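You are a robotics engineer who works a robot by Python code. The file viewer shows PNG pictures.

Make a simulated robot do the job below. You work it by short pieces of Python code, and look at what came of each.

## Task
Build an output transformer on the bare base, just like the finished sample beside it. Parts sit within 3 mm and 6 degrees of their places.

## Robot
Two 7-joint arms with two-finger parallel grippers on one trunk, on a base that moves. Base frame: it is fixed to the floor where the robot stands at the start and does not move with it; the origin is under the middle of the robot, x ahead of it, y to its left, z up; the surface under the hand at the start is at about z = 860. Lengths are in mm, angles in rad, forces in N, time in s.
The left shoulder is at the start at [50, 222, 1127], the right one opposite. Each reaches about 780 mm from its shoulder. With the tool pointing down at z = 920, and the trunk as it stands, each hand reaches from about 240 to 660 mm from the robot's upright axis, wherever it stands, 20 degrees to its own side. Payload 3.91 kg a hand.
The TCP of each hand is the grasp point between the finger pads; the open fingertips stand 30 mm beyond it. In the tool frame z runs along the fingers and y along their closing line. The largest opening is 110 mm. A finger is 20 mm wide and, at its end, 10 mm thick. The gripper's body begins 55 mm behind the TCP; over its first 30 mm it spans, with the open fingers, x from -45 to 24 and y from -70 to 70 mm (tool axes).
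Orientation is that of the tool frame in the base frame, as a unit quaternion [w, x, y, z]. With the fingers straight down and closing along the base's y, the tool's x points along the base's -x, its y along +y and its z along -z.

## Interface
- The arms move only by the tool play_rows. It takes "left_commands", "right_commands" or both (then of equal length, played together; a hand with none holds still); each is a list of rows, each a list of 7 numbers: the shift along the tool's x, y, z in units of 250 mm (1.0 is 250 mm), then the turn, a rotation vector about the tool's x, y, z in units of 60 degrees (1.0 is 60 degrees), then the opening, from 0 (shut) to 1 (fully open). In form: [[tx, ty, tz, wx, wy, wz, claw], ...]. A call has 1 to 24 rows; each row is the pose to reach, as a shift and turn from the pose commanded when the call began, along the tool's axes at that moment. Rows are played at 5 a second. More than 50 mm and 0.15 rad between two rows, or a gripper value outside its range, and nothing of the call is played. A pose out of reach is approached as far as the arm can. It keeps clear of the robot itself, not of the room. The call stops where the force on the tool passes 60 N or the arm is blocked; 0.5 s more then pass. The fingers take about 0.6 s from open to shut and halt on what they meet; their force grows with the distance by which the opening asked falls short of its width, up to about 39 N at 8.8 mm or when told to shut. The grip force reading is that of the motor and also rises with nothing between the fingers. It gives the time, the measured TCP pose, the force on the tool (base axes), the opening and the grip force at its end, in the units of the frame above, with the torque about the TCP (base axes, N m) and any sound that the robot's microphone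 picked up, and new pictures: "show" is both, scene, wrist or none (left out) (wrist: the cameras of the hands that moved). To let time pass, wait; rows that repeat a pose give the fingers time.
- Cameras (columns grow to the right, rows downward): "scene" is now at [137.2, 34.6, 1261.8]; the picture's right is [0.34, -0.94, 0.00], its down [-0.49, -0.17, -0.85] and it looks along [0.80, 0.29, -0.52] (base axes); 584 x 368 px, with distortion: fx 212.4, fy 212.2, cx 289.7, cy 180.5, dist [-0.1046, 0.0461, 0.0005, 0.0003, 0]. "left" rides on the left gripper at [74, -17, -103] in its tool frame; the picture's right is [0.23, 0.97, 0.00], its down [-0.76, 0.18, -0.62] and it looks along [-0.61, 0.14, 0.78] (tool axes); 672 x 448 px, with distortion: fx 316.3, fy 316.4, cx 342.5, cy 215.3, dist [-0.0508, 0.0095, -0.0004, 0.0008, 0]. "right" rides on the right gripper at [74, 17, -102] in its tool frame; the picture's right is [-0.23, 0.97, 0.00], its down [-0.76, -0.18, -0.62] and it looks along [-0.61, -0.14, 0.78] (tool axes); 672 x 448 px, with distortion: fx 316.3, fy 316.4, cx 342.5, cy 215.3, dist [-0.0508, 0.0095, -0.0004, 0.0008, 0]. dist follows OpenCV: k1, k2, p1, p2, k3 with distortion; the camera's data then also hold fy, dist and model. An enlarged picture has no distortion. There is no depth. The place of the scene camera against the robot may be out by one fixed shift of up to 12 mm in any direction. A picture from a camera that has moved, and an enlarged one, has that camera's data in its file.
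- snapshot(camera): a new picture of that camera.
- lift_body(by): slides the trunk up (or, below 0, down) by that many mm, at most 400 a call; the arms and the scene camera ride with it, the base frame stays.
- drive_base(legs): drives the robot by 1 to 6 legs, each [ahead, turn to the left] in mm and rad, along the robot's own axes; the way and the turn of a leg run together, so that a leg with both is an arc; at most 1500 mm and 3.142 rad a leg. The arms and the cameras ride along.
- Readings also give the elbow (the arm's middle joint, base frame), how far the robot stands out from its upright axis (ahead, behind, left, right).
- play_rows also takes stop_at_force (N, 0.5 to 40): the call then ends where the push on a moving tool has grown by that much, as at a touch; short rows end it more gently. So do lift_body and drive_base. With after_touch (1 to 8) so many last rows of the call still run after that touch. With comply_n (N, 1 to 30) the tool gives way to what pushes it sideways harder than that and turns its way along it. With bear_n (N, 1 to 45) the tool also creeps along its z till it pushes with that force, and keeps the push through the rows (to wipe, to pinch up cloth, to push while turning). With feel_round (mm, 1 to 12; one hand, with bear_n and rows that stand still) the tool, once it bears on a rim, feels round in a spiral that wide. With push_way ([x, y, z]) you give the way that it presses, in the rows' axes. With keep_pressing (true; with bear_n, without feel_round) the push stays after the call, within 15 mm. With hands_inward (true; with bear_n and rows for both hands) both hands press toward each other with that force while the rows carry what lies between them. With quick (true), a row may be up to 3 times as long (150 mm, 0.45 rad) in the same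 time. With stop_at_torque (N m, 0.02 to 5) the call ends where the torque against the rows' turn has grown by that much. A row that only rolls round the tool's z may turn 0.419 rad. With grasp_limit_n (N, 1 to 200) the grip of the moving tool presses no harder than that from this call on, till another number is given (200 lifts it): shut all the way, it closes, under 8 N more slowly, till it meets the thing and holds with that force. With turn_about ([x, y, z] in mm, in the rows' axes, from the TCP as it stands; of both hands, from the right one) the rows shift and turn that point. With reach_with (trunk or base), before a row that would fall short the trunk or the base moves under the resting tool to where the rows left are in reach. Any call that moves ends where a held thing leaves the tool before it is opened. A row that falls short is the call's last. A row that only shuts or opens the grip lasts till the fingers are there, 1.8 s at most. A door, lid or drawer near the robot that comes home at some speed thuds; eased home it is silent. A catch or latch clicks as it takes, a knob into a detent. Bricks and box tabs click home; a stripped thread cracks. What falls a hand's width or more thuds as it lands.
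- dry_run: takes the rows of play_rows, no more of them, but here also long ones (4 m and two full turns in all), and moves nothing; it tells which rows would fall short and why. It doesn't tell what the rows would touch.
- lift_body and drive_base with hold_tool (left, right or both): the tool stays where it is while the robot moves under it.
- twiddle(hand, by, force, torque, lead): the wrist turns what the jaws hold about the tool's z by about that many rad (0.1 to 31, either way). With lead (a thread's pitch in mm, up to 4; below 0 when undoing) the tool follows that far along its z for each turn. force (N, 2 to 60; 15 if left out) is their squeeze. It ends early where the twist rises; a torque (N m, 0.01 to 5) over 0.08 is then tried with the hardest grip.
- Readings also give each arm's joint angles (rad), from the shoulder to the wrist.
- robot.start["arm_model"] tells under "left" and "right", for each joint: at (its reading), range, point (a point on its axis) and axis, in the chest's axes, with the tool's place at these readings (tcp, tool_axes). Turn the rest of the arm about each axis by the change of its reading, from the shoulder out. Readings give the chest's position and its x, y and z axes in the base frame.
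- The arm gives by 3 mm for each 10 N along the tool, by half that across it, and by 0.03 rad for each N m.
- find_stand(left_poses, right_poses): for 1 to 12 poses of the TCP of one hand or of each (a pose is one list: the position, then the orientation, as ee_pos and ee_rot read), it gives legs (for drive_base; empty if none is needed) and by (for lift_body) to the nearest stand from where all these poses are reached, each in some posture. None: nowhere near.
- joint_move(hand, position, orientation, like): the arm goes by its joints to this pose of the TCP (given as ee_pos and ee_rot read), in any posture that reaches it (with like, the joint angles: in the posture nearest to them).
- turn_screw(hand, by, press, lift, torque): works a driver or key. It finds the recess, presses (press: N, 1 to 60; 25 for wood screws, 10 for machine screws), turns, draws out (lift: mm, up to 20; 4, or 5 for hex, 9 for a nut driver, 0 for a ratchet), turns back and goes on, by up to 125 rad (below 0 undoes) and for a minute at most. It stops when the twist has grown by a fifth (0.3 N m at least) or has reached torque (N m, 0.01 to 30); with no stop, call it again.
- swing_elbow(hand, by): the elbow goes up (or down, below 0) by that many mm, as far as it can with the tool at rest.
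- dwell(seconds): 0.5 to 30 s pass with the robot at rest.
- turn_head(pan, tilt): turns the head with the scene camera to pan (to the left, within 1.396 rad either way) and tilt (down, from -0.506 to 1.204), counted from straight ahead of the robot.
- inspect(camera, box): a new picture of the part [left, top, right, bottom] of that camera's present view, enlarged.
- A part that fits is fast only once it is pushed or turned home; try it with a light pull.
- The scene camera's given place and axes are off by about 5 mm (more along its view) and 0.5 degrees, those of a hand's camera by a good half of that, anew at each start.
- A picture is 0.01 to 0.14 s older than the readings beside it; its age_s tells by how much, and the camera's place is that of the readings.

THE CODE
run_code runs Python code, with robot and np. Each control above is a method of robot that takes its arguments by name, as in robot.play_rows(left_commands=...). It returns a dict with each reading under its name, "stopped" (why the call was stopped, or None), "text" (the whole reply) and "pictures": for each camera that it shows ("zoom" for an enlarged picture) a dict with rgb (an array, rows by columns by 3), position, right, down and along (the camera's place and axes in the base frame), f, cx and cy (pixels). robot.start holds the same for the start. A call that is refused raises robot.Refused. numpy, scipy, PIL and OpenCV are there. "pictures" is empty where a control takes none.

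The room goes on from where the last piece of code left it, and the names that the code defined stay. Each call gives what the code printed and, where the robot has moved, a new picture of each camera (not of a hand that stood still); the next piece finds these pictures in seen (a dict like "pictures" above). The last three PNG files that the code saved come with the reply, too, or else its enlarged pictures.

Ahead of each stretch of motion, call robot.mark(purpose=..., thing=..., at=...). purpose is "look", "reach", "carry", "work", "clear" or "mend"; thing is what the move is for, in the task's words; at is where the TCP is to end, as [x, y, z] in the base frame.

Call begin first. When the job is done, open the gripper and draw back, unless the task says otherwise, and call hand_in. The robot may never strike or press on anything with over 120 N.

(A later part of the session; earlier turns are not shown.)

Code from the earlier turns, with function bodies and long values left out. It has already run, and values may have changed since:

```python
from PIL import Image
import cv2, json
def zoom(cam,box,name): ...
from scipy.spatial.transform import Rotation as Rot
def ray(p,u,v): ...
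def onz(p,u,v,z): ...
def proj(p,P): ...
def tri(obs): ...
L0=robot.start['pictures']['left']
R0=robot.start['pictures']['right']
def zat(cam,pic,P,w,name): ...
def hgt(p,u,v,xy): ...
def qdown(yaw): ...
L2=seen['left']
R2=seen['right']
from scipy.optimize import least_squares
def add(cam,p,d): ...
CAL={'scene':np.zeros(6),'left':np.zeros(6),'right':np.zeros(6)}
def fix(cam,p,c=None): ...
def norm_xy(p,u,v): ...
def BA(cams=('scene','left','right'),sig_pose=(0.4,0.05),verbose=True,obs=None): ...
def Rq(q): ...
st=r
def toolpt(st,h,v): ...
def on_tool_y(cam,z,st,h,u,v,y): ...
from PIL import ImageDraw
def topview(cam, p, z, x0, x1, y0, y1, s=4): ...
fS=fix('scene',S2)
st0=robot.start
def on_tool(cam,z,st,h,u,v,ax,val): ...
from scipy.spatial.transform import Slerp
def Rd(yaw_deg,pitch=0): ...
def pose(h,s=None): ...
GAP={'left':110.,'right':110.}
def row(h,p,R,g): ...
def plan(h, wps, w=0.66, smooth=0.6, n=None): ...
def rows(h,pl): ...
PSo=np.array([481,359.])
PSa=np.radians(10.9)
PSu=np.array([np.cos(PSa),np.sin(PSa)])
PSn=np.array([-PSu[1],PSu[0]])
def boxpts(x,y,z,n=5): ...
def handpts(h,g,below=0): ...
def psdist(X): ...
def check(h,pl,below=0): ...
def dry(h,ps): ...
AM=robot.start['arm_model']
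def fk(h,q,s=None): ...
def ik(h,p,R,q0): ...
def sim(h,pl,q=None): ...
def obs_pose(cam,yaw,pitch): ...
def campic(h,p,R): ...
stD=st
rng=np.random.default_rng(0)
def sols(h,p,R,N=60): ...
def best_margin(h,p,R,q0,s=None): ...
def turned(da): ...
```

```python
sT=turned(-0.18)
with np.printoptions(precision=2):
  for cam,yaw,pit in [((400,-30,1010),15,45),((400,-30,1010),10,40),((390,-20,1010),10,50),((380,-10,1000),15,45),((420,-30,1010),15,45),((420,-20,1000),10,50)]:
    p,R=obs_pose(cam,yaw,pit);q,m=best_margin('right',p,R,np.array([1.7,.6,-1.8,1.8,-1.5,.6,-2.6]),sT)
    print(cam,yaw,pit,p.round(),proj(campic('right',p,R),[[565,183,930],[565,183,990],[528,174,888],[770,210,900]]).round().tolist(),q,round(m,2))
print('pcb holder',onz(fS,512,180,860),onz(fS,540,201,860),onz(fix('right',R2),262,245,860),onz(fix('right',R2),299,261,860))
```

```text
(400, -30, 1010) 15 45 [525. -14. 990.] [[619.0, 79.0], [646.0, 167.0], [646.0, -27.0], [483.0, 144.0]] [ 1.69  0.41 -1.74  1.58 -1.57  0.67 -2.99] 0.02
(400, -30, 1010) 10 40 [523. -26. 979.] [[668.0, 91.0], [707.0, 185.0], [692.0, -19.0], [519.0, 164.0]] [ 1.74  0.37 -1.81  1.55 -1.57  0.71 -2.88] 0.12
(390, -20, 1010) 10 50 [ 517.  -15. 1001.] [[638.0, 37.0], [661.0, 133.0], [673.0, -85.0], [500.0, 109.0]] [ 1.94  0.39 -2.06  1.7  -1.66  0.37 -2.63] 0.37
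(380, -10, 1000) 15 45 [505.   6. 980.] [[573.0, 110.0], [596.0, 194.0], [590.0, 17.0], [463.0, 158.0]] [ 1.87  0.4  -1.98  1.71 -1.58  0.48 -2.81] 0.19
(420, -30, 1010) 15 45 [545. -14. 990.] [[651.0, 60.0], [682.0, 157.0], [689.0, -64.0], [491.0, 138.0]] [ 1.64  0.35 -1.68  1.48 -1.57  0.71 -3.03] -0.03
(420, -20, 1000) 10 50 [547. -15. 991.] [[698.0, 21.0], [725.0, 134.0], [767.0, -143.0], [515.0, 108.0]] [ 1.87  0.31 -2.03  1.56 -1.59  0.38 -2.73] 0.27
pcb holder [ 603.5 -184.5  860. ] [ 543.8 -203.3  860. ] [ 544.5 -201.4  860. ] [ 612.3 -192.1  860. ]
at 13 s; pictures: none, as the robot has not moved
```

```python
LV=np.vstack([np.array(p)+Rd(y).apply(handpts('left',40)) for p,y in [([569,169,900],-55),([569,169,1000],-55),([528,174,925],-75),([528,174,925],15),([528,174,1020],15),([565,183,945],15)]])
from scipy.spatial import cKDTree
kd=cKDTree(LV);HP=handpts('right',10)
qr=np.array(st['right_joint angles']);lo,hi=np.array(AM['right']['range']).T
def cost(q,az,pix):
    p,R,J=fk('right',q,sT);c=campic('right',p,R);T=np.array([555,180,930.]);d=T-c['position']
    uv=np.array([d@c['right'],d@c['down']])/(d@c['along'])*316+[342,215];X=p+R.apply(HP)
    m=np.minimum(q-lo,hi-q)
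    return np.r_[(uv-pix)/10,(np.degrees(np.arctan2(d[1],d[0]))-az)/4,(c['position'][2]-1000)/10,(np.linalg.norm(d)-270)/20,(q-qr)*0.7,20*np.maximum(0.3-m,0),max(70-kd.query(X)[0].min(),0)/3,max(915-X[:,2].min(),0)/3]
with np.printoptions(precision=2):
  for az in (50,60):
    for pix in ([470,130],[230,140]):
        s=least_squares(cost,qr,args=(az,np.array(pix)));p,R,J=fk('right',s.x,sT);c=campic('right',p,R);X=p+R.apply(HP)
        print(az,pix,'cost',round(s.cost,1),'q',s.x,'tcp',p.round(),'cam',c['position'].round(),'elbow',J[3].round(),'wrist',J[5].round());print('   axes',R.as_matrix().T.round(2).tolist(),'gap',kd.query(X)[0].min().round(),'zmin',X[:,2].min().round(),proj(c,[[565,183,930],[565,183,1080],[528,174,888],[770,210,900]]).round().tolist())
        if az==60 and pix[0]==470: OBSP=(p,R,s.x)
```

```text
50 [470, 130] cost 5.1 q [ 0.97  0.25 -0.79  1.33 -1.43  1.61 -2.73] tcp [448.  27. 945.] cam [ 358.  -20. 1022.] elbow [128. -80. 974.] wrist [ 402. -118. 1059.]
   axes [[-0.95, 0.3, 0.0], [0.18, 0.57, 0.8], [0.24, 0.76, -0.6]] gap 69.0 zmin 912.0 [[467.0, 133.0], [705.0, 154.0], [409.0, 105.0], [467.0, 223.0]]
50 [230, 140] cost 4.6 q [ 0.69 -0.09 -0.13  1.15 -1.3   1.71 -2.72] tcp [ 464.   13. 1006.] cam [ 356.  -55. 1010.] elbow [158.  13. 911.] wrist [ 385. -156.  968.]
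   axes [[-0.91, 0.4, 0.11], [0.02, -0.23, 0.97], [0.41, 0.89, 0.2]] gap 69.0 zmin 914.0 [[238.0, 141.0], [383.0, 78.0], [174.0, 140.0], [285.0, 220.0]]
60 [470, 130] cost 8.5 q [ 1.08  0.17 -0.89  1.03 -1.23  1.71 -2.74] tcp [456.  22. 945.] cam [ 384.  -41. 1028.] elbow [158. -77. 999.] wrist [ 436. -141. 1039.]
   axes [[-0.94, 0.25, 0.23], [0.32, 0.45, 0.84], [0.1, 0.86, -0.5]] gap 70.0 zmin 911.0 [[464.0, 136.0], [712.0, 94.0], [401.0, 120.0], [490.0, 238.0]]
60 [230, 140] cost 6.3 q [ 0.86  0.05 -0.5   0.95 -0.98  1.56 -2.73] tcp [ 491.   11. 1005.] cam [ 389.  -63. 1022.] elbow [159. -35. 947.] wrist [ 417. -160.  971.]
   axes [[-0.91, 0.34, 0.25], [0.17, -0.26, 0.95], [0.39, 0.9, 0.18]] gap 69.0 zmin 914.0 [[241.0, 138.0], [383.0, 49.0], [175.0, 143.0], [308.0, 220.0]]
at 13 s; pictures: none, as the robot has not moved
```

```python
def brief(s,hs=('left',)):
    print('stopped:',s['stopped'],'| t',s['clock'],'| chest',s.get('chest position'),s.get('chest axes',[0])[0])
    for h in hs:
        p,R=pose(h,s);M=R.as_matrix()
        print(h,p,'yaw %.1f'%np.degrees(np.arctan2(-M[1,0],-M[0,0])),'z',M[:,2].round(3).tolist(),'gap',s[h+'_finger_gap'],'grip',s[h+'_grip_force'],'F',s[h+'_wrist_force'],'T',s[h+'_ft_torque']);print('  q',s[h+'_joint angles'],'elbow',s[h+'_elbow'])
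    known=set(robot.start.keys())
    for l in s['text'].split('\n'):
        if l.split(':')[0] not in known: print('  >',l)
def play(left=None,right=None,**kw):
    global st
    a={}
    if left is not None: a['left_commands']=rows('left',left)
    if right is not None: a['right_commands']=rows('right',right)
    s=robot.play_rows(**a,**kw);st={**st,**s}
    if left is not None: GAP['left']=left[-1][2]
    if right is not None: GAP['right']=right[-1][2]
    brief(st,[h for h,x in(('left',left),('right',right)) if x is not None]);return s
def Rxz(x,z):
    z=np.array(z,float);z/=np.linalg.norm(z);x=np.array(x,float);x-=z*(x@z);x/=np.linalg.norm(x);return Rot.from_matrix(np.stack([x,np.cross(z,x),z],1))
robot.mark(purpose="reach",thing="first yellow core",at=[619.7,460.7,975])
s=robot.drive_base(legs=[[0,-0.18]]);st={**st,**s};brief(st,('left','right'));print(st['robot x, y, heading'])
st3=st
S3=s['pictures']['scene'];L3=robot.snapshot(camera='left')['pictures']['left'];R3=robot.snapshot(camera='right')['pictures']['right']
zR3b=zat('right',fix('right',R3),[552,180,900],130,'r3b.png')
zS3b=zat('scene',fix('scene',S3),[552,180,895],72,'s3b.png')
zL3=zat('left',fix('left',L3),[620,495,885],150,'l3.png')
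RP=(np.array([452,18,958.]),Rxz([-.95,.3,0],[.24,.76,-.6]))
wl=[([618,470,1050],Rd(10.9),42,150),([619.7,461,975],Rd(10.9),38,100)]
wr=[(RP[0],RP[1],20,120)]
pl=plan('left',wl);pr=plan('right',wr,n=len(pl));check('left',pl);dry('left',pl);dry('right',pr)
```

```text
stopped: None | t 14.6 | chest [119.9, 330.3, 1127.0] [0.703, -0.7112, 0.0002]
left [ 601.4  406.6 1121.9] yaw -45.2 z [0.003, 0.001, -1.0] gap 109.9 grip 0.1 F [-0.5, -0.3, -0.4] T [-0.01, 0.0, 0.05]
  q [0.408, 2.033, -0.03, 2.023, 2.136, -1.726, 0.394] elbow [478.2, 661.5, 1254.3]
right [ 407.2   47.1 1128.9] yaw -45.2 z [0.002, -0.001, -1.0] gap 110.0 grip 0.0 F [-0.8, 0.6, 0.4] T [0.01, 0.03, 0.01]
  q [1.784, 0.15, -1.19, 1.466, -1.386, 1.995, -1.745] elbow [183.4, -87.4, 1197.1]
[121.4, 325.7, -0.794]
left 15 rows; least gap to supply 16 at row 15
every row is in reach
every row is in reach
at 15 s; pictures: scene, right, left, r3b.png, s3b.png, l3.png
```

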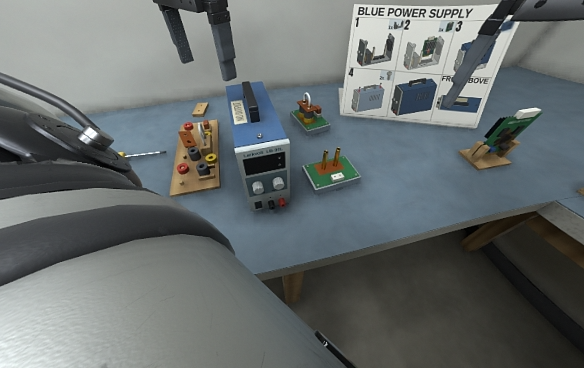

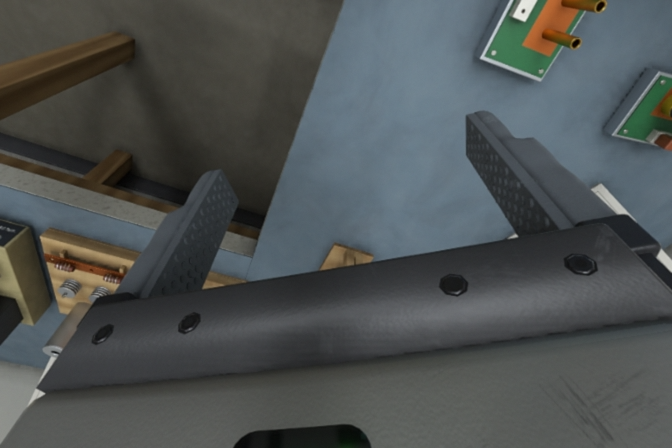

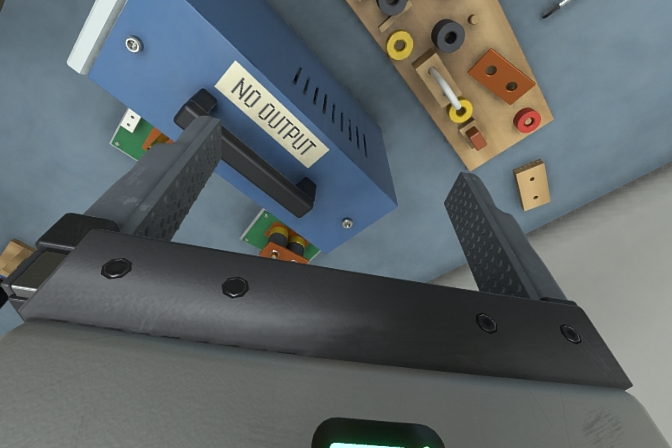

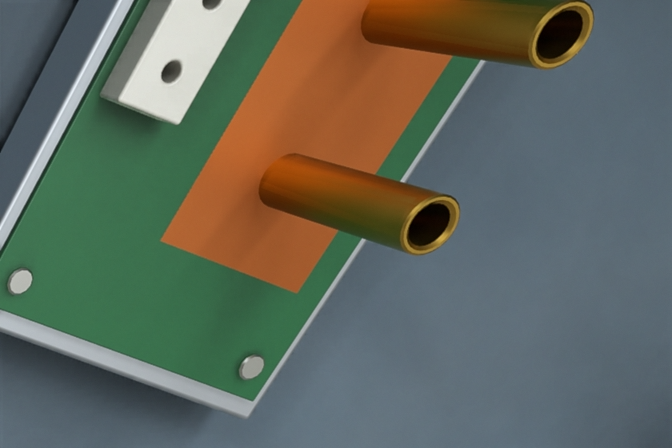

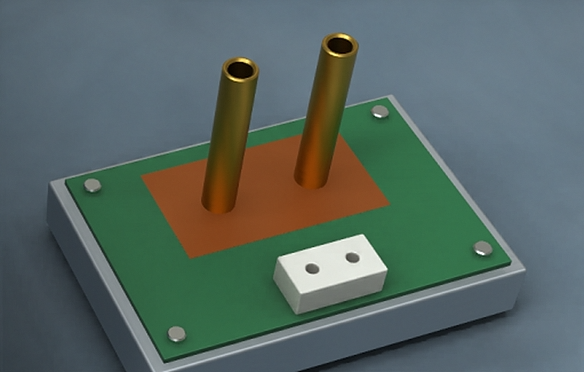

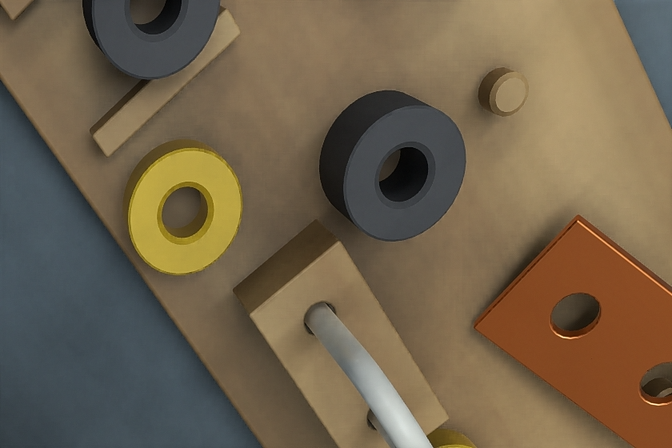

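```python
zL3b=zoom('left',[430,42,565,160],'l3b.png')
add('right',zR3b,dict(tL=(561,33),tR=(430,224),hR=(172,71),sFR=(20,281),sBR=(253,367),cFR=(161,240)))
add('scene',zS3b,dict(tL=(240,69.5),tR=(340,45),hL=(312,269),hR=(353,257.5),sBL=(93,184),sBR=(380,111),sFL=(176,333),sFR=(483,247),cBL=(141,176),cFL=(191,259),cFR=(390,204)))
add('left',zL3,dict(y1=(185,212),g2=(405,175),peg1=(510,95),pl1=(474,326),pl2=(579,219)))
s=play(left=pl,right=pr,show='both');st4=st
S4,L4,R4=[s['pictures'][k] for k in('scene','left','right')]
zL4=zat('left',fix('left',L4),[615,478,882],190,'l4.png')
zR4b=zat('right',fix('right',R4),[552,180,905],170,'r4b.png')
zS4=zat('scene',fix('scene',S4),[620,440,970],150,'s4.png')
```

```text
stopped: None | t 18.1 | chest [119.8, 329.9, 1127.3] [0.7028, -0.7114, 0.0]
left [620.1 459.5 974.4] yaw 10.7 z [-0.0, 0.002, -1.0] gap 38.6 grip 0.1 F [0.4, 0.7, -0.2] T [0.02, 0.0, 0.0]
  q [0.574, 2.107, -0.757, 2.168, 1.888, -1.241, 1.185] elbow [456.4, 678.8, 1254.4]
right [452.5  16.6 956.9] yaw -17.8 z [0.243, 0.76, -0.603] gap 20.1 grip 0.0 F [-0.4, 0.2, -0.2] T [0.04, -0.03, -0.04]
  q [1.183, 0.367, -1.114, 1.3, -1.14, 1.429, -2.793] elbow [120.6, -116.1, 1027.2]
  > left joints allow a turn about the tool's z of: [4.189, -2.094]
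  > right joints allow a turn about the tool's z of: [6.283, -0.175]
at 18 s; pictures: scene, right, left, l4.png, r4b.png, s4.png
```

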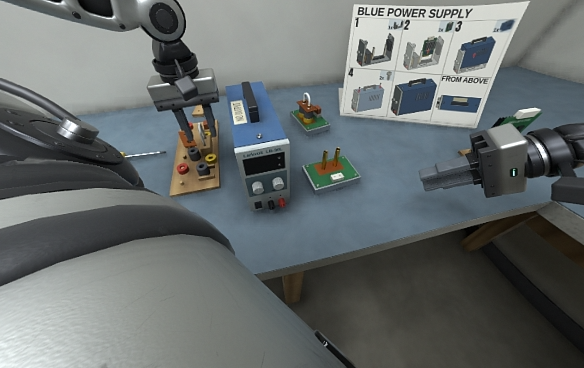

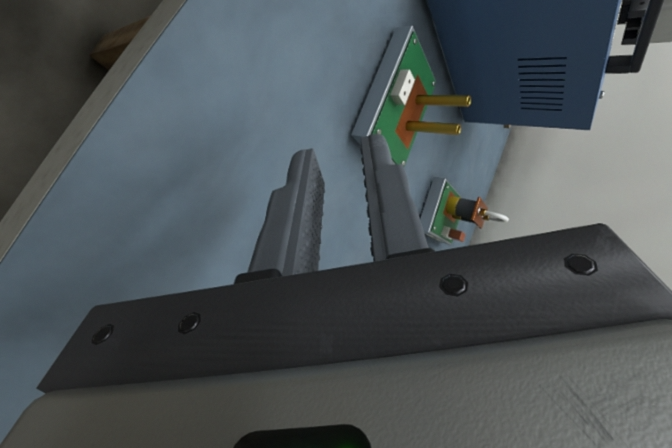

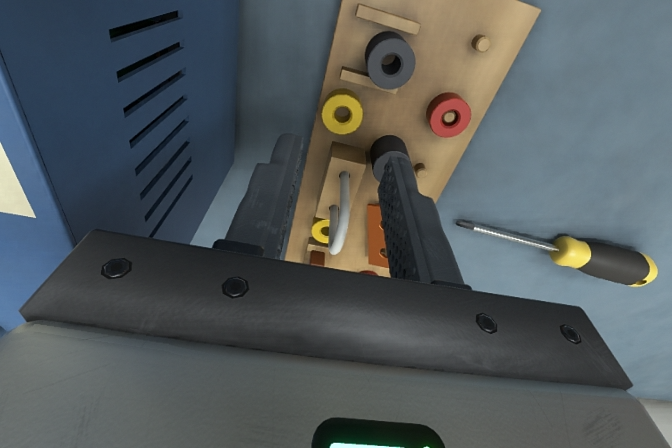

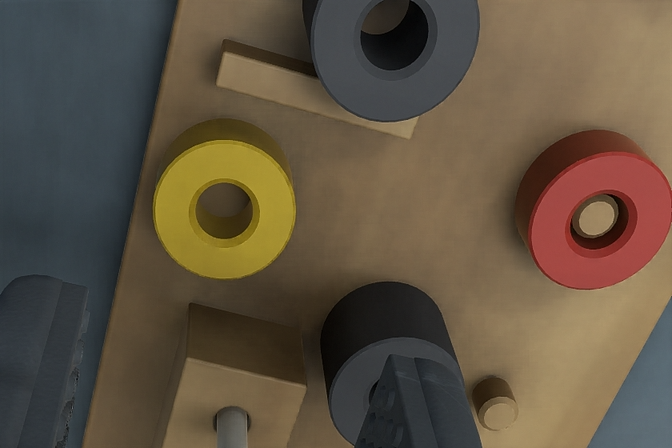

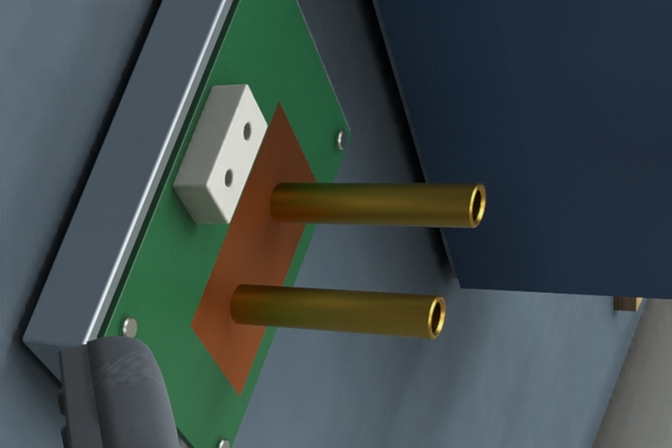

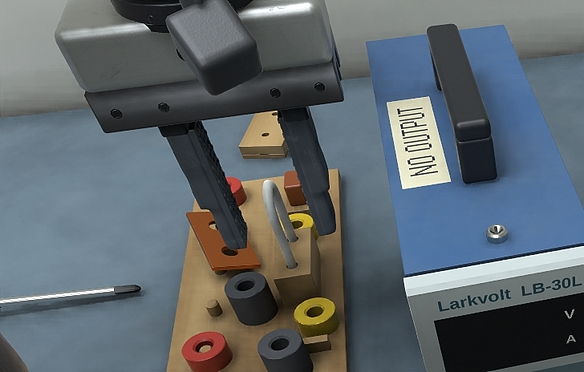

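```python
add('left',zL4,dict(y1=(224.5,209),r1=(600.5,220),peg1=(498.5,414),wb1=(187,359),wb2=(306,385)))
add('right',zR4b,dict(tL=(478,205.5),tR=(437.5,317),hL=(247.5,131),hR=(229,178),sBL=(343,139.5),sFR=(131,327),cFL=(279,102),cFR=(191,326)))
P=BA(verbose=False)
for k in CAL: print(k,CAL[k].round(2).tolist())
for k in ('y1','g1','g2','tL','tR','hL','hR','cFL','cFR'): print(k,P[k])
print(onz(fix('left',zL4),224.5,209,P['y1'][2]))
zR4s=zoom('right',[410,170,522,245],'r4s.png')
Image.fromarray(zR4s['rgb']).rotate(90,expand=True).save('r4s.png')
zL4w=zoom('left',[270,155,435,265],'l4w.png')
Image.fromarray(zL3b['rgb']).save('l3b.png')
```

```text
scene [-7.19, 5.92, 2.01, -0.52, -0.4, -0.27]
left [-0.56, -0.51, 0.91, -0.18, 0.11, -0.28]
right [-0.79, -1.35, 4.15, -0.45, -0.06, 0.36]
y1 [619.7 460.3 881.1]
g1 [579.  471.  893.7]
g2 [635.3 503.7 893.7]
tL [560.2 197.9 930.9]
tR [567.4 169.7 931. ]
hL [525.5 180.  890. ]
hR [528.4 168.3 890.4]
cFL [540.  209.3 881. ]
cFR [555.4 149.3 881.3]
[620.6 458.5 881.1]
at 18 s; pictures: r4s.png, l4w.png, l3b.png
```

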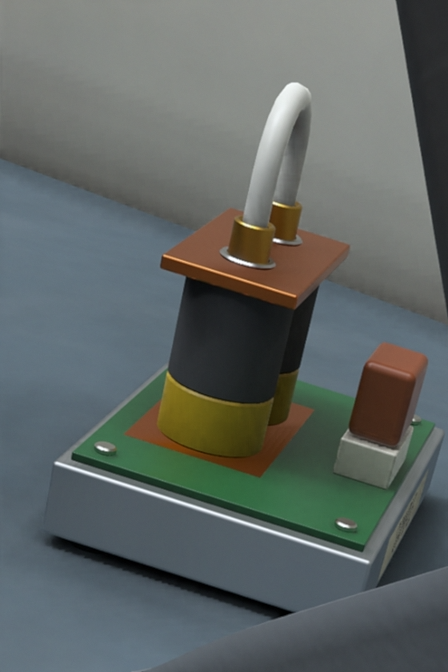

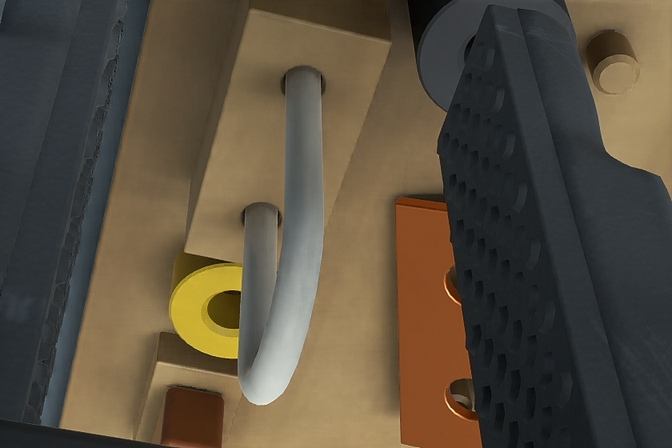

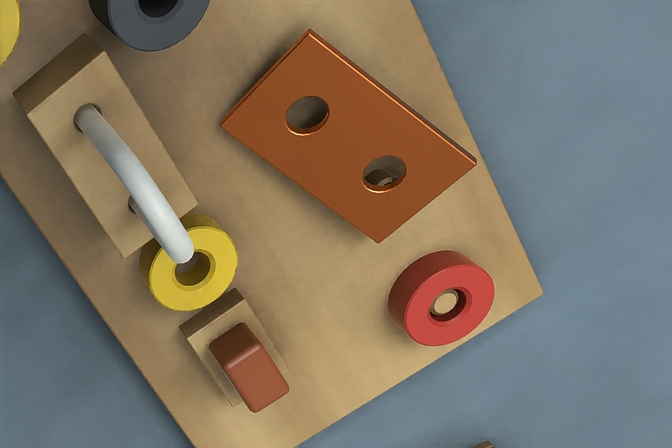

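```python
P=BA(sig_pose=(0.7,0.12),verbose=False)
for k in CAL: print(k,CAL[k].round(2).tolist())
y1=onz(fix('left',zL4),224.5,209,P['y1'][2]);print(y1,P['y1'],P['tL'],P['tR'])
tgt=np.array([y1[0],y1[1],902.0])
robot.mark(purpose="reach",thing="first yellow core",at=tgt.tolist())
pl=plan('left',[(tgt+[0,0,22],Rd(10.9),38,90),(tgt,Rd(10.9),38,45)],smooth=0.4)
s=play(left=pl,show='wrist')
z=zoom('left',[270,115,435,225],'a.png');zl5=z
zs=zat('scene',fix('scene',S4),[620,460,885],60,'b.png')
```

```text
scene [-7.86, 5.47, 2.83, -0.56, -0.36, -0.16]
left [-0.51, -0.49, 0.74, -0.19, 0.06, -0.19]
right [-0.69, -0.84, 4.27, -0.19, -0.07, 0.35]
[620.4 458.4 881.7] [619.5 459.9 881.7] [560.  198.2 930.9] [567.1 170.  930.9]
stopped: None | t 20.0 | chest [119.8, 329.9, 1127.3] [0.7028, -0.7114, 0.0]
left [620.7 459.8 902.4] yaw 10.9 z [-0.004, -0.004, -1.0] gap 38.6 grip 0.2 F [-0.1, -0.6, 0.0] T [-0.03, 0.0, 0.01]
  q [0.483, 1.998, -0.894, 2.169, 1.707, -1.063, 1.265] elbow [480.9, 672.5, 1229.3]
  > left joints allow a turn about the tool's z of: [4.189, -1.745]
at 20 s; pictures: scene, left, a.png, b.png
```

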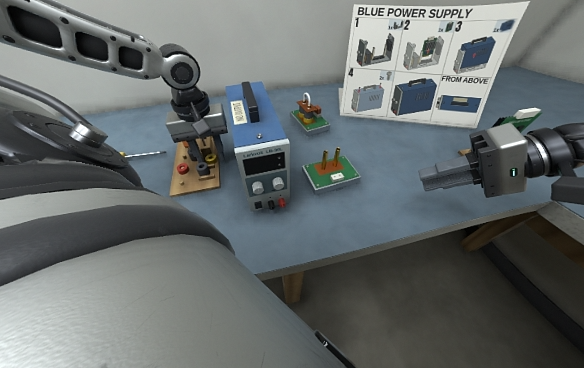

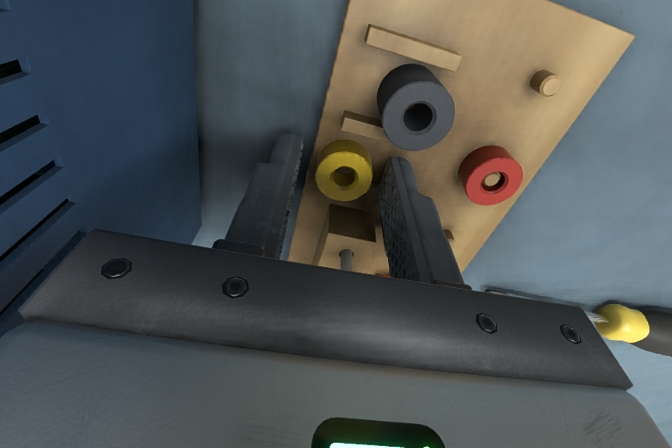

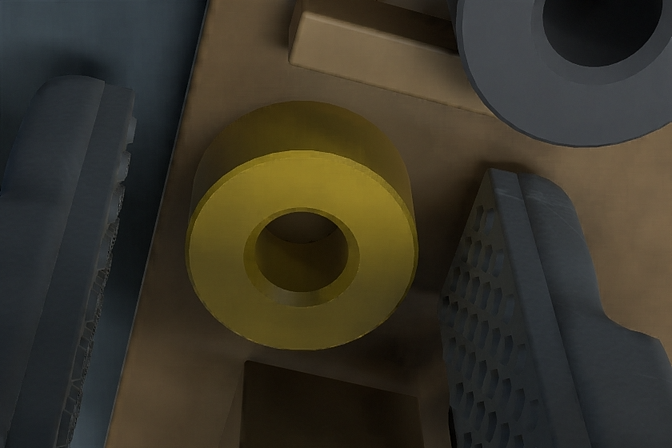

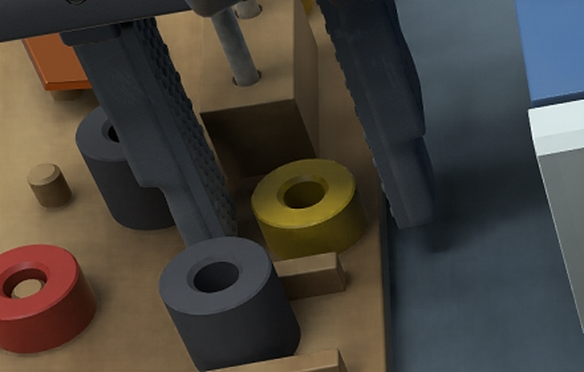

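```python
from scipy.ndimage import map_coordinates,gaussian_filter
def projz(q,X):
    c=(np.atleast_2d(X)-q['position'])@np.stack([q['right'],q['down'],q['along']],1);return c[:,:2]/c[:,2:]*q['f']+[q['cx'],q['cy']]
def circ(C,r,ang,n=(0,0,1)):
    n=np.array(n,float);n/=np.linalg.norm(n);a=np.cross([0,1,0],n);a/=np.linalg.norm(a);b=np.cross(n,a);t=np.radians(ang)
    return np.array(C)+np.outer(r*np.cos(t),a)+np.outer(r*np.sin(t),b)
def edges(q,C,r,ang,w,n=(0,0,1)):
    im=gaussian_filter(q['rgb'].astype(float),(1,1,0));rs=np.linspace(r-w,r+w,41);out=[]
    for a in ang:
        uv=projz(q,circ(C,rs,np.full(41,a),n))
        if uv.min()<2 or uv[:,0].max()>im.shape[1]-3 or uv[:,1].max()>im.shape[0]-3: continue
        v=np.stack([map_coordinates(im[...,k],[uv[:,1],uv[:,0]],order=1) for k in range(3)],1)
        g=np.linalg.norm(np.gradient(v,axis=0),axis=1);g=gaussian_filter(g,1);i=np.argmax(g)
        if 1<i<39: out.append(uv[i])
    return np.array(out)
def fitcirc(cam,z,C,r,ang=np.arange(0,360,6),ws=(1.5,0.8),freer=True):
    q=fix(cam,z);C=np.array(C,float)
    for w in ws:
        E=edges(q,C,r,ang,w);X=np.array([onz(q,u,v,C[2]) for u,v in E])[:,:2]
        s=least_squares(lambda x:np.linalg.norm(X-x[:2],axis=1)-(x[2] if freer else r),[C[0],C[1],r],loss='cauchy',f_scale=0.12)
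        C[:2]=s.x[:2];r=s.x[2] if freer else r
    return C,r
def overlay(cam,z,curves,name=None,rot=0,gamma=0.8,scale=1):
    q=fix(cam,z);im=Image.fromarray((255*(z['rgb']/255.)**gamma).astype('uint8'))
    if scale!=1: im=im.resize((im.width*scale,im.height*scale),Image.BICUBIC)
    d=ImageDraw.Draw(im)
    for X in curves:
        for u,v in (projz(q,X)+0.5)*scale-0.5: d.ellipse([u-.7,v-.7,u+.7,v+.7],fill=(255,0,255))
    if rot: im=im.rotate(rot,expand=True)
    if name: im.save(name)
    return im
A=np.arange(0,360,10)
def intool(h,X,s=None):
    p,R=pose(h,s);return R.inv().apply(np.array(X)-p)
C,rr=fitcirc('left',zl5,onz(fix('left',zl5),302,254,881.5),13);print(C,rr,intool('left',C))
C4,rr4=fitcirc('left',zL4,y1,13);print(C4,rr4)
add('left',zl5,dict(y1=projz(fix('left',zl5),C)[0]))
def hold(h,g,n=1):
    p,R=pose(h);return [(p,R,g)]*n
s=play(left=hold('left',0),grasp_limit_n=22,show='none')
zl6=zoom('left',[270,115,435,225],'a.png')
C,rr=fitcirc('left',zl6,C,13);print(C,rr,intool('left',C))
overlay('left',zl6,[circ(C,rr,A)],'a.png')
p0,_=pose('left')
H=np.array([560,198.1,974.])
w=[(p0+[0,0,40],Rd(10.9),0,100),([p0[0],p0[1]+4,1000],Rd(10.9),0,200),([p0[0]-3,p0[1],1115],Rd(5),0,220),([560,195,1115],Rd(-25),0,220),(H+[0,0,40],Rd(-25),0,200),(H,Rd(-25),0,100)]
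GAP['left']=0
pl=plan('left',w);check('left',pl,below=5);dry('left',pl)
```

```text
[620.5 459.9 881.5] 13.102074264476427 [ 0.1  0.2 20.9]
[620.9 458.5 881.7] 13.000192863817633
stopped: None | t 21.3 | chest [119.8, 329.9, 1127.3] [0.7028, -0.7114, 0.0]
left [619.1 458.2 903.1] yaw 10.9 z [-0.004, -0.004, -1.0] gap 25.0 grip 23.3 F [0.2, -0.6, 0.5] T [0.01, -0.01, 0.03]
  q [0.485, 2.0, -0.892, 2.169, 1.709, -1.065, 1.265] elbow [480.9, 672.5, 1229.3]
  > left_mean force: [0.02, 0.08, 0.22]
  > right_mean force: [0.03, -0.07, -0.09]
  > left joints allow a turn about the tool's z of: [4.189, -1.745]
[621.1 458.8 881.5] 13.188254952497317 [-2.2  0.3 21.6]
left 20 rows; least gap to supply 11 at row 2
every row is in reach
at 21 s; pictures: scene, left, a.png
```

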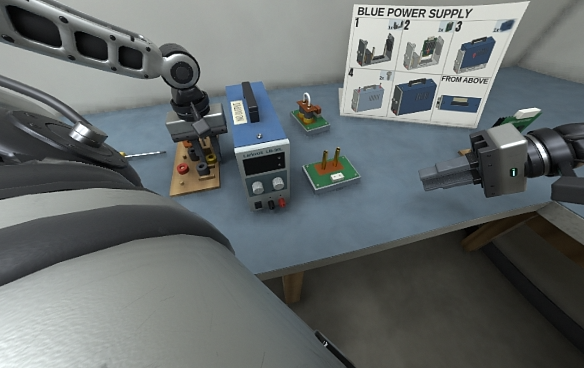

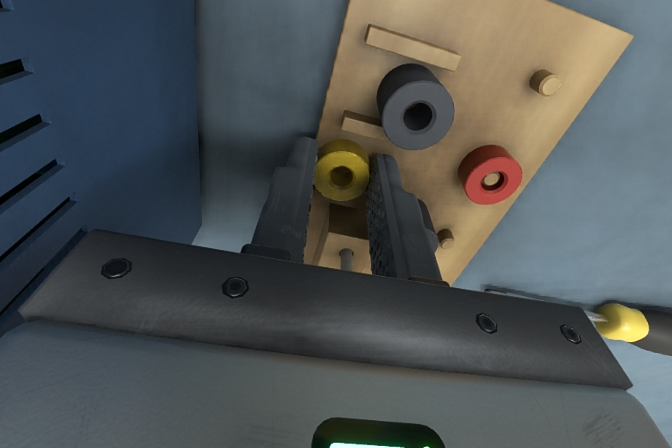

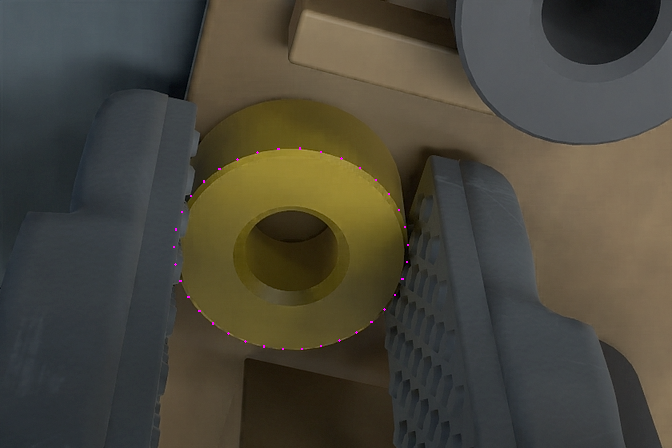

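```python
print(zl5['position'],zl6['position'])
def camM(p):
    U,_,Vt=np.linalg.svd(np.stack([p['right'],p['down'],p['along']],1));return U@Vt
with np.printoptions(precision=2):
  for h,lst in (('left',[(L0,st0),(L2,stD),(L3,st3),(L4,st4),(zl6,st)]),('right',[(R0,st0),(R2,stD),(R3,st3),(R4,st4)])):
    for p,s_ in lst:
        print(h,intool(h,p['position'],s_),np.degrees((pose(h,s_)[1].inv()*Rot.from_matrix(camM(p))).as_rotvec()),'fk-read',fk(h,s_[h+'_joint angles'],s_)[0]-pose(h,s_)[0])
```

```text
[ 551.2  428.7 1005.7] [ 551.2  428.7 1006.2]
left [  72.5   -17.3  -101.58] [-32.45 -25.81  73.69] fk-read [ 1.97 -0.73 -0.14]
left [  72.76  -16.63 -101.95] [-32.49 -25.7   73.69] fk-read [ 0.    0.48 -0.24]
left [  73.52  -17.22 -102.22] [-32.41 -25.86  73.84] fk-read [-0.11  0.32 -0.25]
left [  72.86  -17.71 -103.15] [-32.54 -25.81  73.81] fk-read [0.3  1.49 0.99]
left [  72.7   -16.5  -102.73] [-32.55 -25.71  73.69] fk-read [0.64 1.37 0.33]
right [  73.53   15.76 -101.07] [-27.38 -34.65  98.68] fk-read [ 0.76 -2.73  0.43]
right [  71.24   18.11 -103.23] [-27.17 -34.51  98.85] fk-read [0.74 0.08 0.66]
right [  72.55   16.82 -102.72] [-27.25 -34.55  98.89] fk-read [-0.09  0.24  0.4 ]
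right [  72.47   17.57 -102.85] [-27.3  -34.49  98.75] fk-read [-1.4  -0.09  0.53]
at 21 s; pictures: none, as the robot has not moved
```

```python
MNT={'left':(np.array([73.3,-17.1,-102.5]),Rot.from_rotvec(np.radians([-32.49,-25.78,73.74]))),'right':(np.array([73.0,17.1,-102.4]),Rot.from_rotvec(np.radians([-27.27,-34.55,98.79])))}
PIC={}
def sync(hs=('left','right')):
    global st
    st=dict(st)
    for h in hs:
        p=robot.snapshot(camera=h)['pictures'][h];PIC[h]=p
        R=Rot.from_matrix(camM(p))*MNT[h][1].inv();x,y,z,w_=R.as_quat()
        st[h+'_ee_pos']=p['position']-R.apply(MNT[h][0]);st[h+'_ee_rot']=[w_,x,y,z]
def play(left=None,right=None,**kw):
    global st
    a={};hs=[h for h,x in(('left',left),('right',right)) if x is not None]
    if left is not None: a['left_commands']=rows('left',left)
    if right is not None: a['right_commands']=rows('right',right)
    s=robot.play_rows(**a,**kw);st={**st,**s}
    if left is not None: GAP['left']=left[-1][2]
    if right is not None: GAP['right']=right[-1][2]
    sync(hs);brief(st,hs);return s
def look(cam,X,w,name=None):
    p=robot.snapshot(camera=cam)['pictures'][cam];PIC[cam]=p
    u,v=proj(fix(cam,p),X)[0];H_,W_=p['rgb'].shape[:2];h=w*H_/W_
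    l=min(max(u-w/2,0),W_-w);t=min(max(v-h/2,0),H_-h)
    z=robot.inspect(camera=cam,box=[int(round(l)),int(round(t)),int(round(l+w)),int(round(t+h))])['pictures']['zoom']
    if name: Image.fromarray(z['rgb']).save(name)
    return z
sync();p0,_=pose('left');print(p0)
w=[(p0+[0,0,40],Rd(10.9),0,100),([p0[0],p0[1]+4,1000],Rd(10.9),0,200),([p0[0]-3,p0[1],1115],Rd(5),0,220),([560,195,1115],Rd(-25),0,220),(H+[0,0,40],Rd(-25),0,200),(H,Rd(-25),0,100)]
pl=plan('left',w);check('left',pl,below=5)
robot.mark(purpose="carry",thing="first yellow core",at=H.tolist())
s=play(left=pl)
zr=look('right',[562,190,935],150);zs=look('scene',[562,190,935],60);zl=look('left',[562,190,935],170)
def corecurves(c,hh): return [circ(c,13,A),circ(c+[0,0,hh],13,A),circ(c+[0,0,hh],6.5,A)]
c=toolpt(st,'left',[0,0,34.3])
tb=[circ(P['tL'],4.75,A[::2]),circ(P['tR'],4.75,A[::2])]
overlay('right',zr,corecurves(c,13)+tb,'a.png',90);overlay('scene',zs,corecurves(c,13)+tb,'b.png');overlay('left',zl,corecurves(c,13)+tb,'c.png')
```

```text
[619.5 459.1 903.3]
left 20 rows; least gap to supply 12 at row 2
stopped: None | t 25.6 | chest [119.8, 330.0, 1127.2] [0.7028, -0.7114, 0.0]
left [561.6 195.2 971.9] yaw -24.8 z [0.01, -0.001, -1.0] gap 25.0 grip 22.9 F [-0.7, -0.5, 0.3] T [0.0, 0.0, 0.0]
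  q [-0.771, 2.412, 0.675, 1.983, 2.012, -1.117, 1.243] elbow [568.5, 462.9, 1282.2]
  > left joints allow a turn about the tool's z of: [4.363, -1.745]
at 26 s; pictures: scene, left, a.png, b.png, c.png
```

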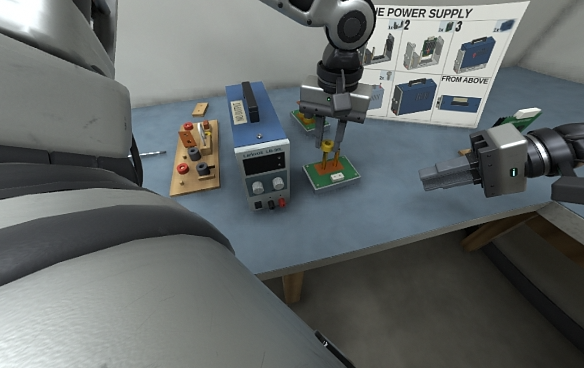

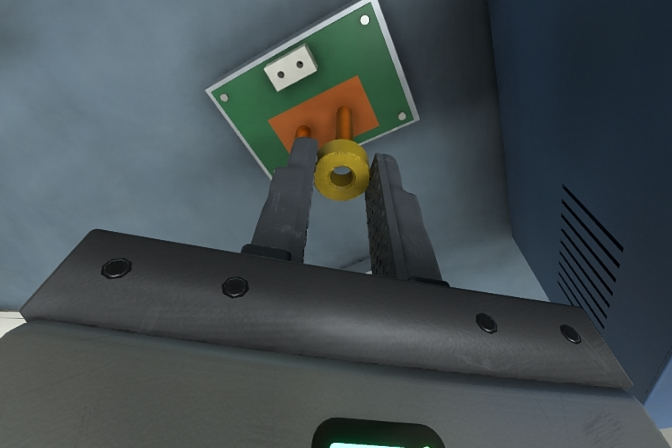

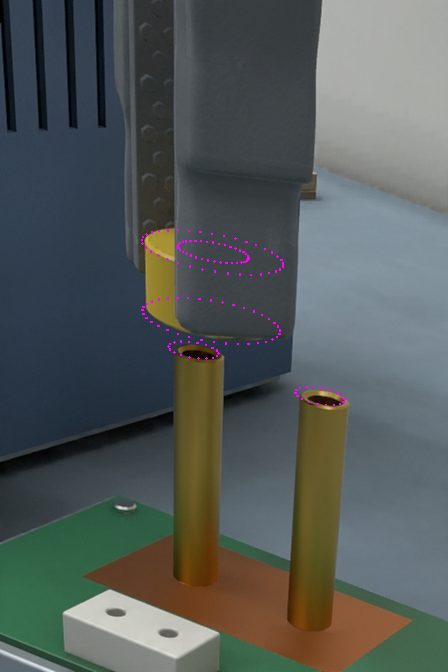

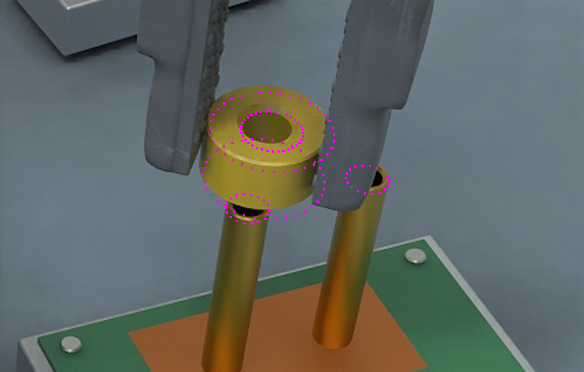

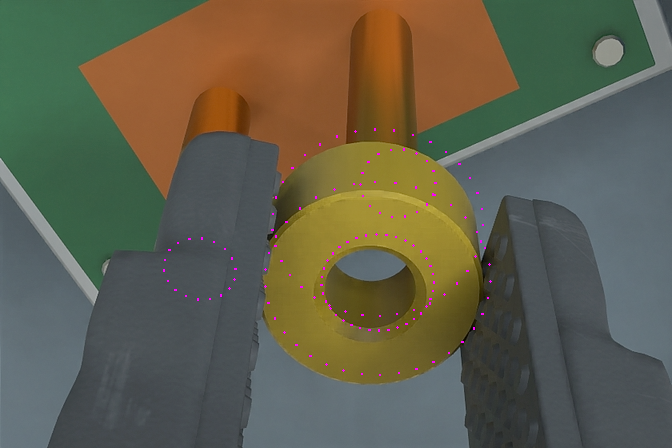

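```python
zl7=zoom('left',[205,5,425,152],'a.png');zl7c=zl;zr7=zr;zs7=zs;st7=st
zs7b=look('scene',[552,180,895],72,'b.png');zr7b=look('right',[552,180,905],170,'c.png')
for k in ('hL','hR','sFL','sFR','sBL','cFL','cFR','cBL'): print(k,projz(fix('left',zl7),P[k])[0])
print(zs7b['position'],zS3b['position'],zr7b['position'],zR4b['position'],zs7b['cx'],zS3b['cx'],zs7b['cy'],zS3b['cy'],zr7b['cx'],zR4b['cx'],zr7b['cy'],zR4b['cy'])
```

```text
hL [303.8 184.4]
hR [247.9 214.9]
sFL [496.7  50.2]
sFR [ 77.2 282.1]
sBL [604.  341.2]
cFL [473.  218.5]
cFR [208.8 352.1]
cBL [536.4 367.1]
[ 236.5  292.8 1232.7] [ 236.6  293.2 1232.5] [ 362.3  -29.5 1032.7] [ 361.8  -29.3 1033.1] -58.4 -50.2 299.9 299.6 -14.7 -11.0 648.1 648.1
at 26 s; pictures: a.png, b.png, c.png
```

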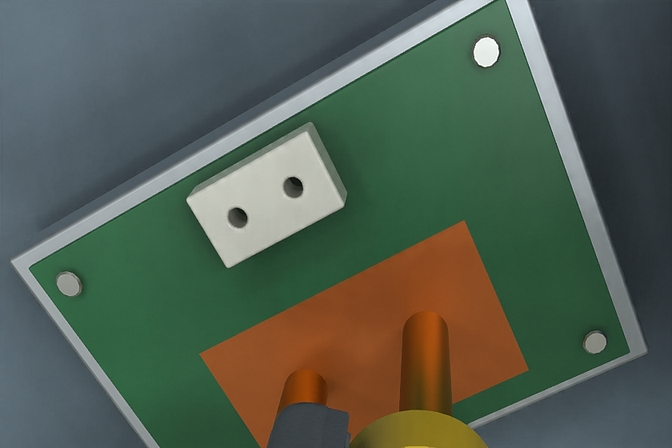

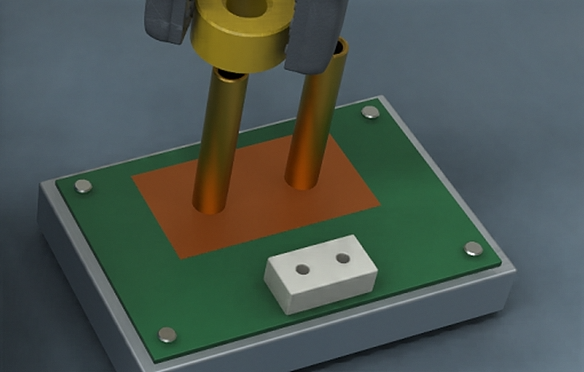

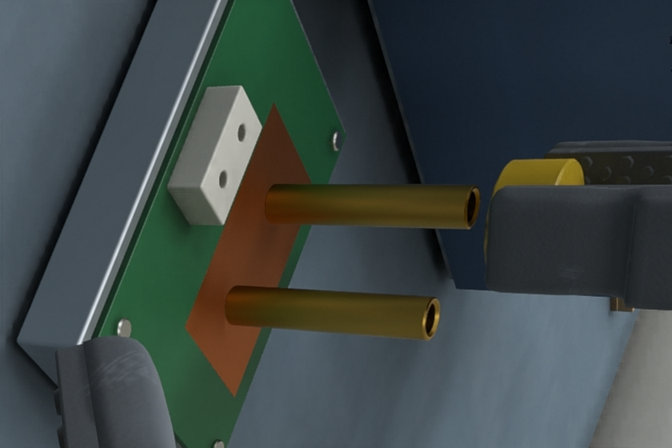

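```python
add('left',zl7,dict(hL=(293.5,186.5),hR=(238,217),sFL=(486,52.5),sFR=(67.5,285),sBL=(596,343),cFL=(464,221),cFR=(199,354),cBL=(528.5,369.5)))
P=BA(sig_pose=(0.9,0.06),verbose=False)
for k in CAL: print(k,CAL[k].round(2).tolist())
for k in ('tL','tR','hL','hR','cFL','cFR','cBL','sFL','sFR','sBL','sBR'): print(k,P[k].round(2).tolist())
def blob(z,uv,rad):
    g=z['rgb'].astype(float).mean(2);yy,xx=np.mgrid[:g.shape[0],:g.shape[1]];uv=np.array(uv,float)
    for i in range(6):
        m=(xx-uv[0])**2+(yy-uv[1])**2<rad**2;hi_=np.percentile(g[m],70);w_=m&(g<hi_*0.8)
        n,lab,stt,cen=cv2.connectedComponentsWithStats(w_.astype('uint8'))
        k=min([j for j in range(1,n) if stt[j,4]>15],key=lambda j:np.linalg.norm(cen[j]-uv));uv=cen[k]
    return uv
def register(cam,z=None,names=('hL','hR')):
    z=z or look(cam,(P['hL']+P['hR'])/2,{'scene':72,'left':170,'right':112}[cam]);q=fix(cam,z);sh=[]
    for k in names:
        dist=(P[k]-q['position'])@q['along'];uv=blob(z,projz(q,P[k])[0],4*z['f']/dist)
        o,d=ray(q,*uv);e=(P[k]-o)-d*((P[k]-o)@d);sh.append(e)
    print(cam,'shift',np.round(sh,2).tolist());return np.mean(sh,0)
def shifted(z,e):
    z=dict(z);z['position']=np.array(z['position'])+e;return z
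for cam,z,obs in (('right',zR4b,dict(tL=(478,205.5),tR=(437.5,317))),('scene',zS3b,dict(tL=(240,69.5),tR=(340,45)))):
    e=register(cam,z)
    for k in obs: print(k,projz(fix(cam,shifted(z,e)),P[k])[0]-obs[k])
E={c:register(c) for c in ('scene','right','left')}
zs_,zr_,zl_=shifted(zs7,E['scene']),shifted(zr7,E['right']),shifted(zl7c,E['left'])
for zt in (949.5,950.5,951.5):
    print(fitcirc('scene',zs_,onz(fix('scene',zs_),268,124,zt),13),fitcirc('left',zl_,onz(fix('left',zl_),372,290,zt),13))
Cs,_=fitcirc('scene',zs_,onz(fix('scene',zs_),268,124,950.5),13)
tb=[circ(P['tL'],4.75,A[::2]),circ(P['tR'],4.75,A[::2])];c=Cs-[0,0,13]
overlay('right',zr_,corecurves(c,13)+tb,'a.png',90);overlay('scene',zs_,corecurves(c,13)+tb,'b.png',scale=2);overlay('left',zl_,corecurves(c,13)+tb,'c.png')
```

```text
scene [-7.57, 5.84, 2.36, -0.53, -0.35, -0.19]
left [-0.58, -0.55, 0.88, -0.19, 0.09, -0.17]
right [-0.69, -0.91, 4.18, -0.23, -0.08, 0.34]
tL [559.93, 197.76, 931.05]
tR [567.09, 169.57, 931.09]
hL [525.13, 179.98, 890.13]
hR [528.08, 168.37, 890.4]
cFL [539.64, 209.35, 881.12]
cFR [554.93, 149.3, 881.38]
cBL [572.31, 217.85, 881.44]
sFL [512.54, 217.92, 882.29]
sFR [535.31, 128.58, 882.62]
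sBL [568.95, 232.52, 882.44]
sBR [591.92, 143.17, 882.47]
right shift [[0.48, -0.57, -0.3], [0.57, -0.56, -0.12]]
tL [-0.4 -0.7]
tR [-0.9  0.3]
scene shift [[-0.4, -0.22, -0.26], [-0.27, -0.23, -0.14]]
tL [-0.4 -0.1]
tR [-0.4  0. ]
scene shift [[-0.38, -0.07, -0.3], [-0.29, -0.08, -0.22]]
right shift [[-0.35, 0.61, 0.51], [-0.24, 0.68, 0.67]]
left shift [[-0.04, 1.45, -0.26], [0.0, 1.38, -0.33]]
(array([564.7, 194.9, 949.5]), np.float64(13.22062138644357)) (array([563.3, 195.4, 949.5]), np.float64(13.241855765582033))
(array([563.5, 195.3, 950.5]), np.float64(13.164101313707986)) (array([562.6, 195.5, 950.5]), np.float64(13.132461406224422))
(array([562.3, 195.6, 951.5]), np.float64(13.1248697486861)) (array([562. , 195.6, 951.5]), np.float64(13.029910119856217))
at 26 s; pictures: a.png, b.png, c.png
```

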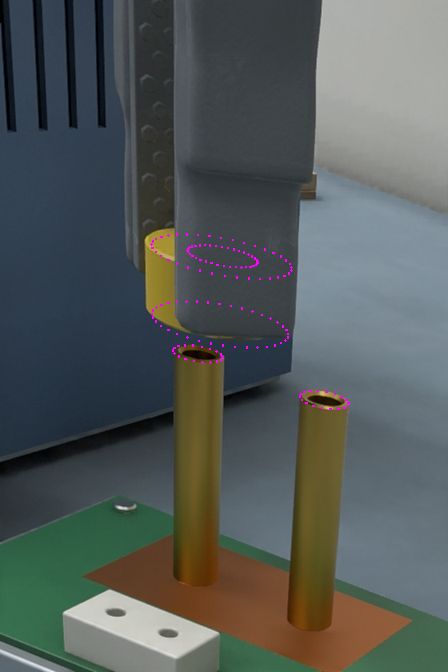

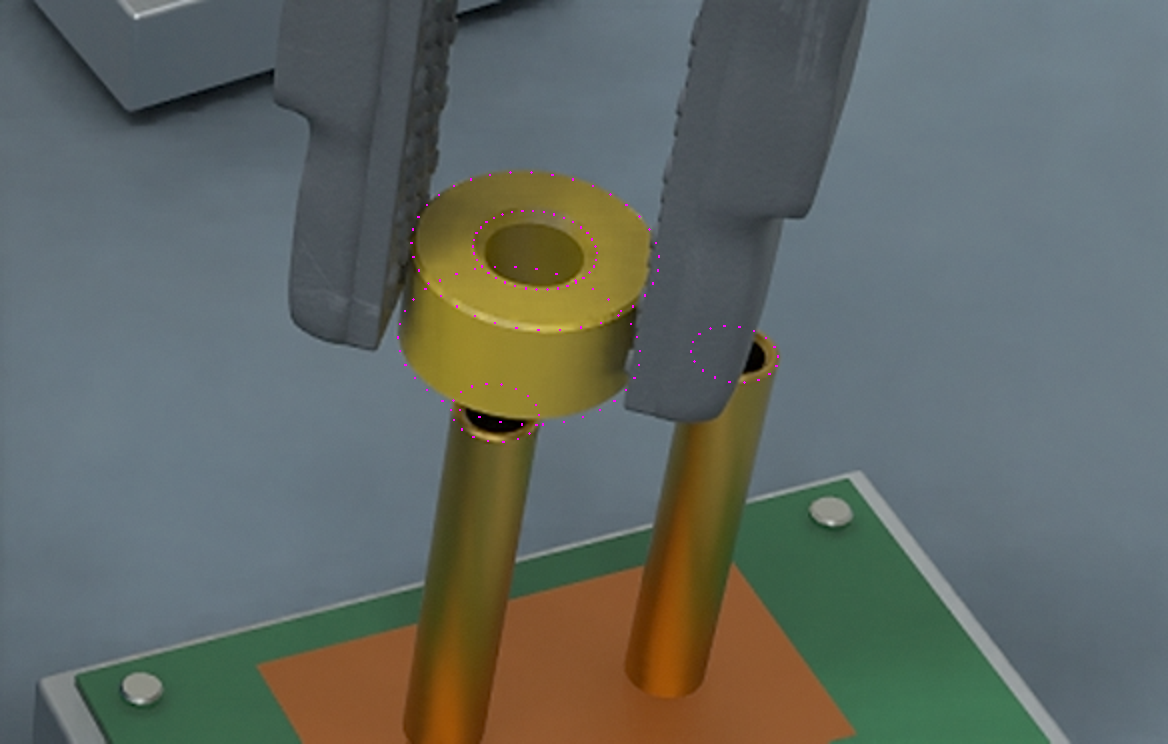

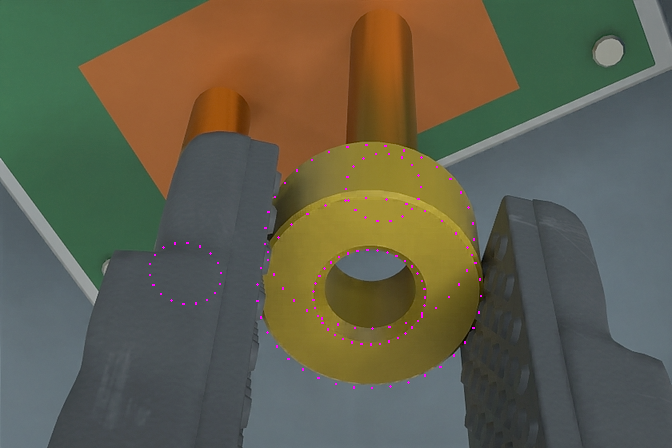

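```python
top=np.array([562.05,195.65,951.7]);p0,R0_=pose('left')
off=R0_.inv().apply(top-p0);print(off)
Rt=Rd(-25);bot=off+[0,0,13]
def tcp_for(X,R,o): return np.array(X)-R.apply(o)
a=tcp_for(P['tL']+[0,0,3],Rt,bot);b=tcp_for([*P['tL'][:2],880.3],Rt,bot);print(a,b)
pl=plan('left',[(a,Rt,0,12),(a-[0,0,7],Rt,0,10),(b+[0,0,4],Rt,0,24),(b,Rt,0,8)],smooth=0.2)
print(len(pl))
robot.mark(purpose="carry",thing="first yellow core",at=b.tolist())
s=play(left=pl,stop_at_force=5,comply_n=2)
zr=look('right',[562,190,905],170);zs=look('scene',[562,190,900],72,'b.png');Image.fromarray(zr['rgb']).rotate(90,expand=True).save('a.png')
```

```text
[-0.1  0.5 20.2]
[559.6 197.3 967.3] [559.6 197.3 913.5]
19
stopped: None | t 29.5 | chest [119.8, 330.0, 1127.2] [0.7028, -0.7114, 0.0]
left [558.9 199.2 914. ] yaw -25.0 z [-0.002, -0.002, -1.0] gap 25.0 grip 23.3 F [0.1, 0.1, 1.1] T [0.03, -0.03, -0.01]
  q [-0.892, 2.438, 0.618, 1.995, 1.908, -0.974, 1.299] elbow [581.0, 444.0, 1259.8]
  > left joints allow a turn about the tool's z of: [4.363, -1.745]
at 30 s; pictures: scene, left, b.png, a.png
```

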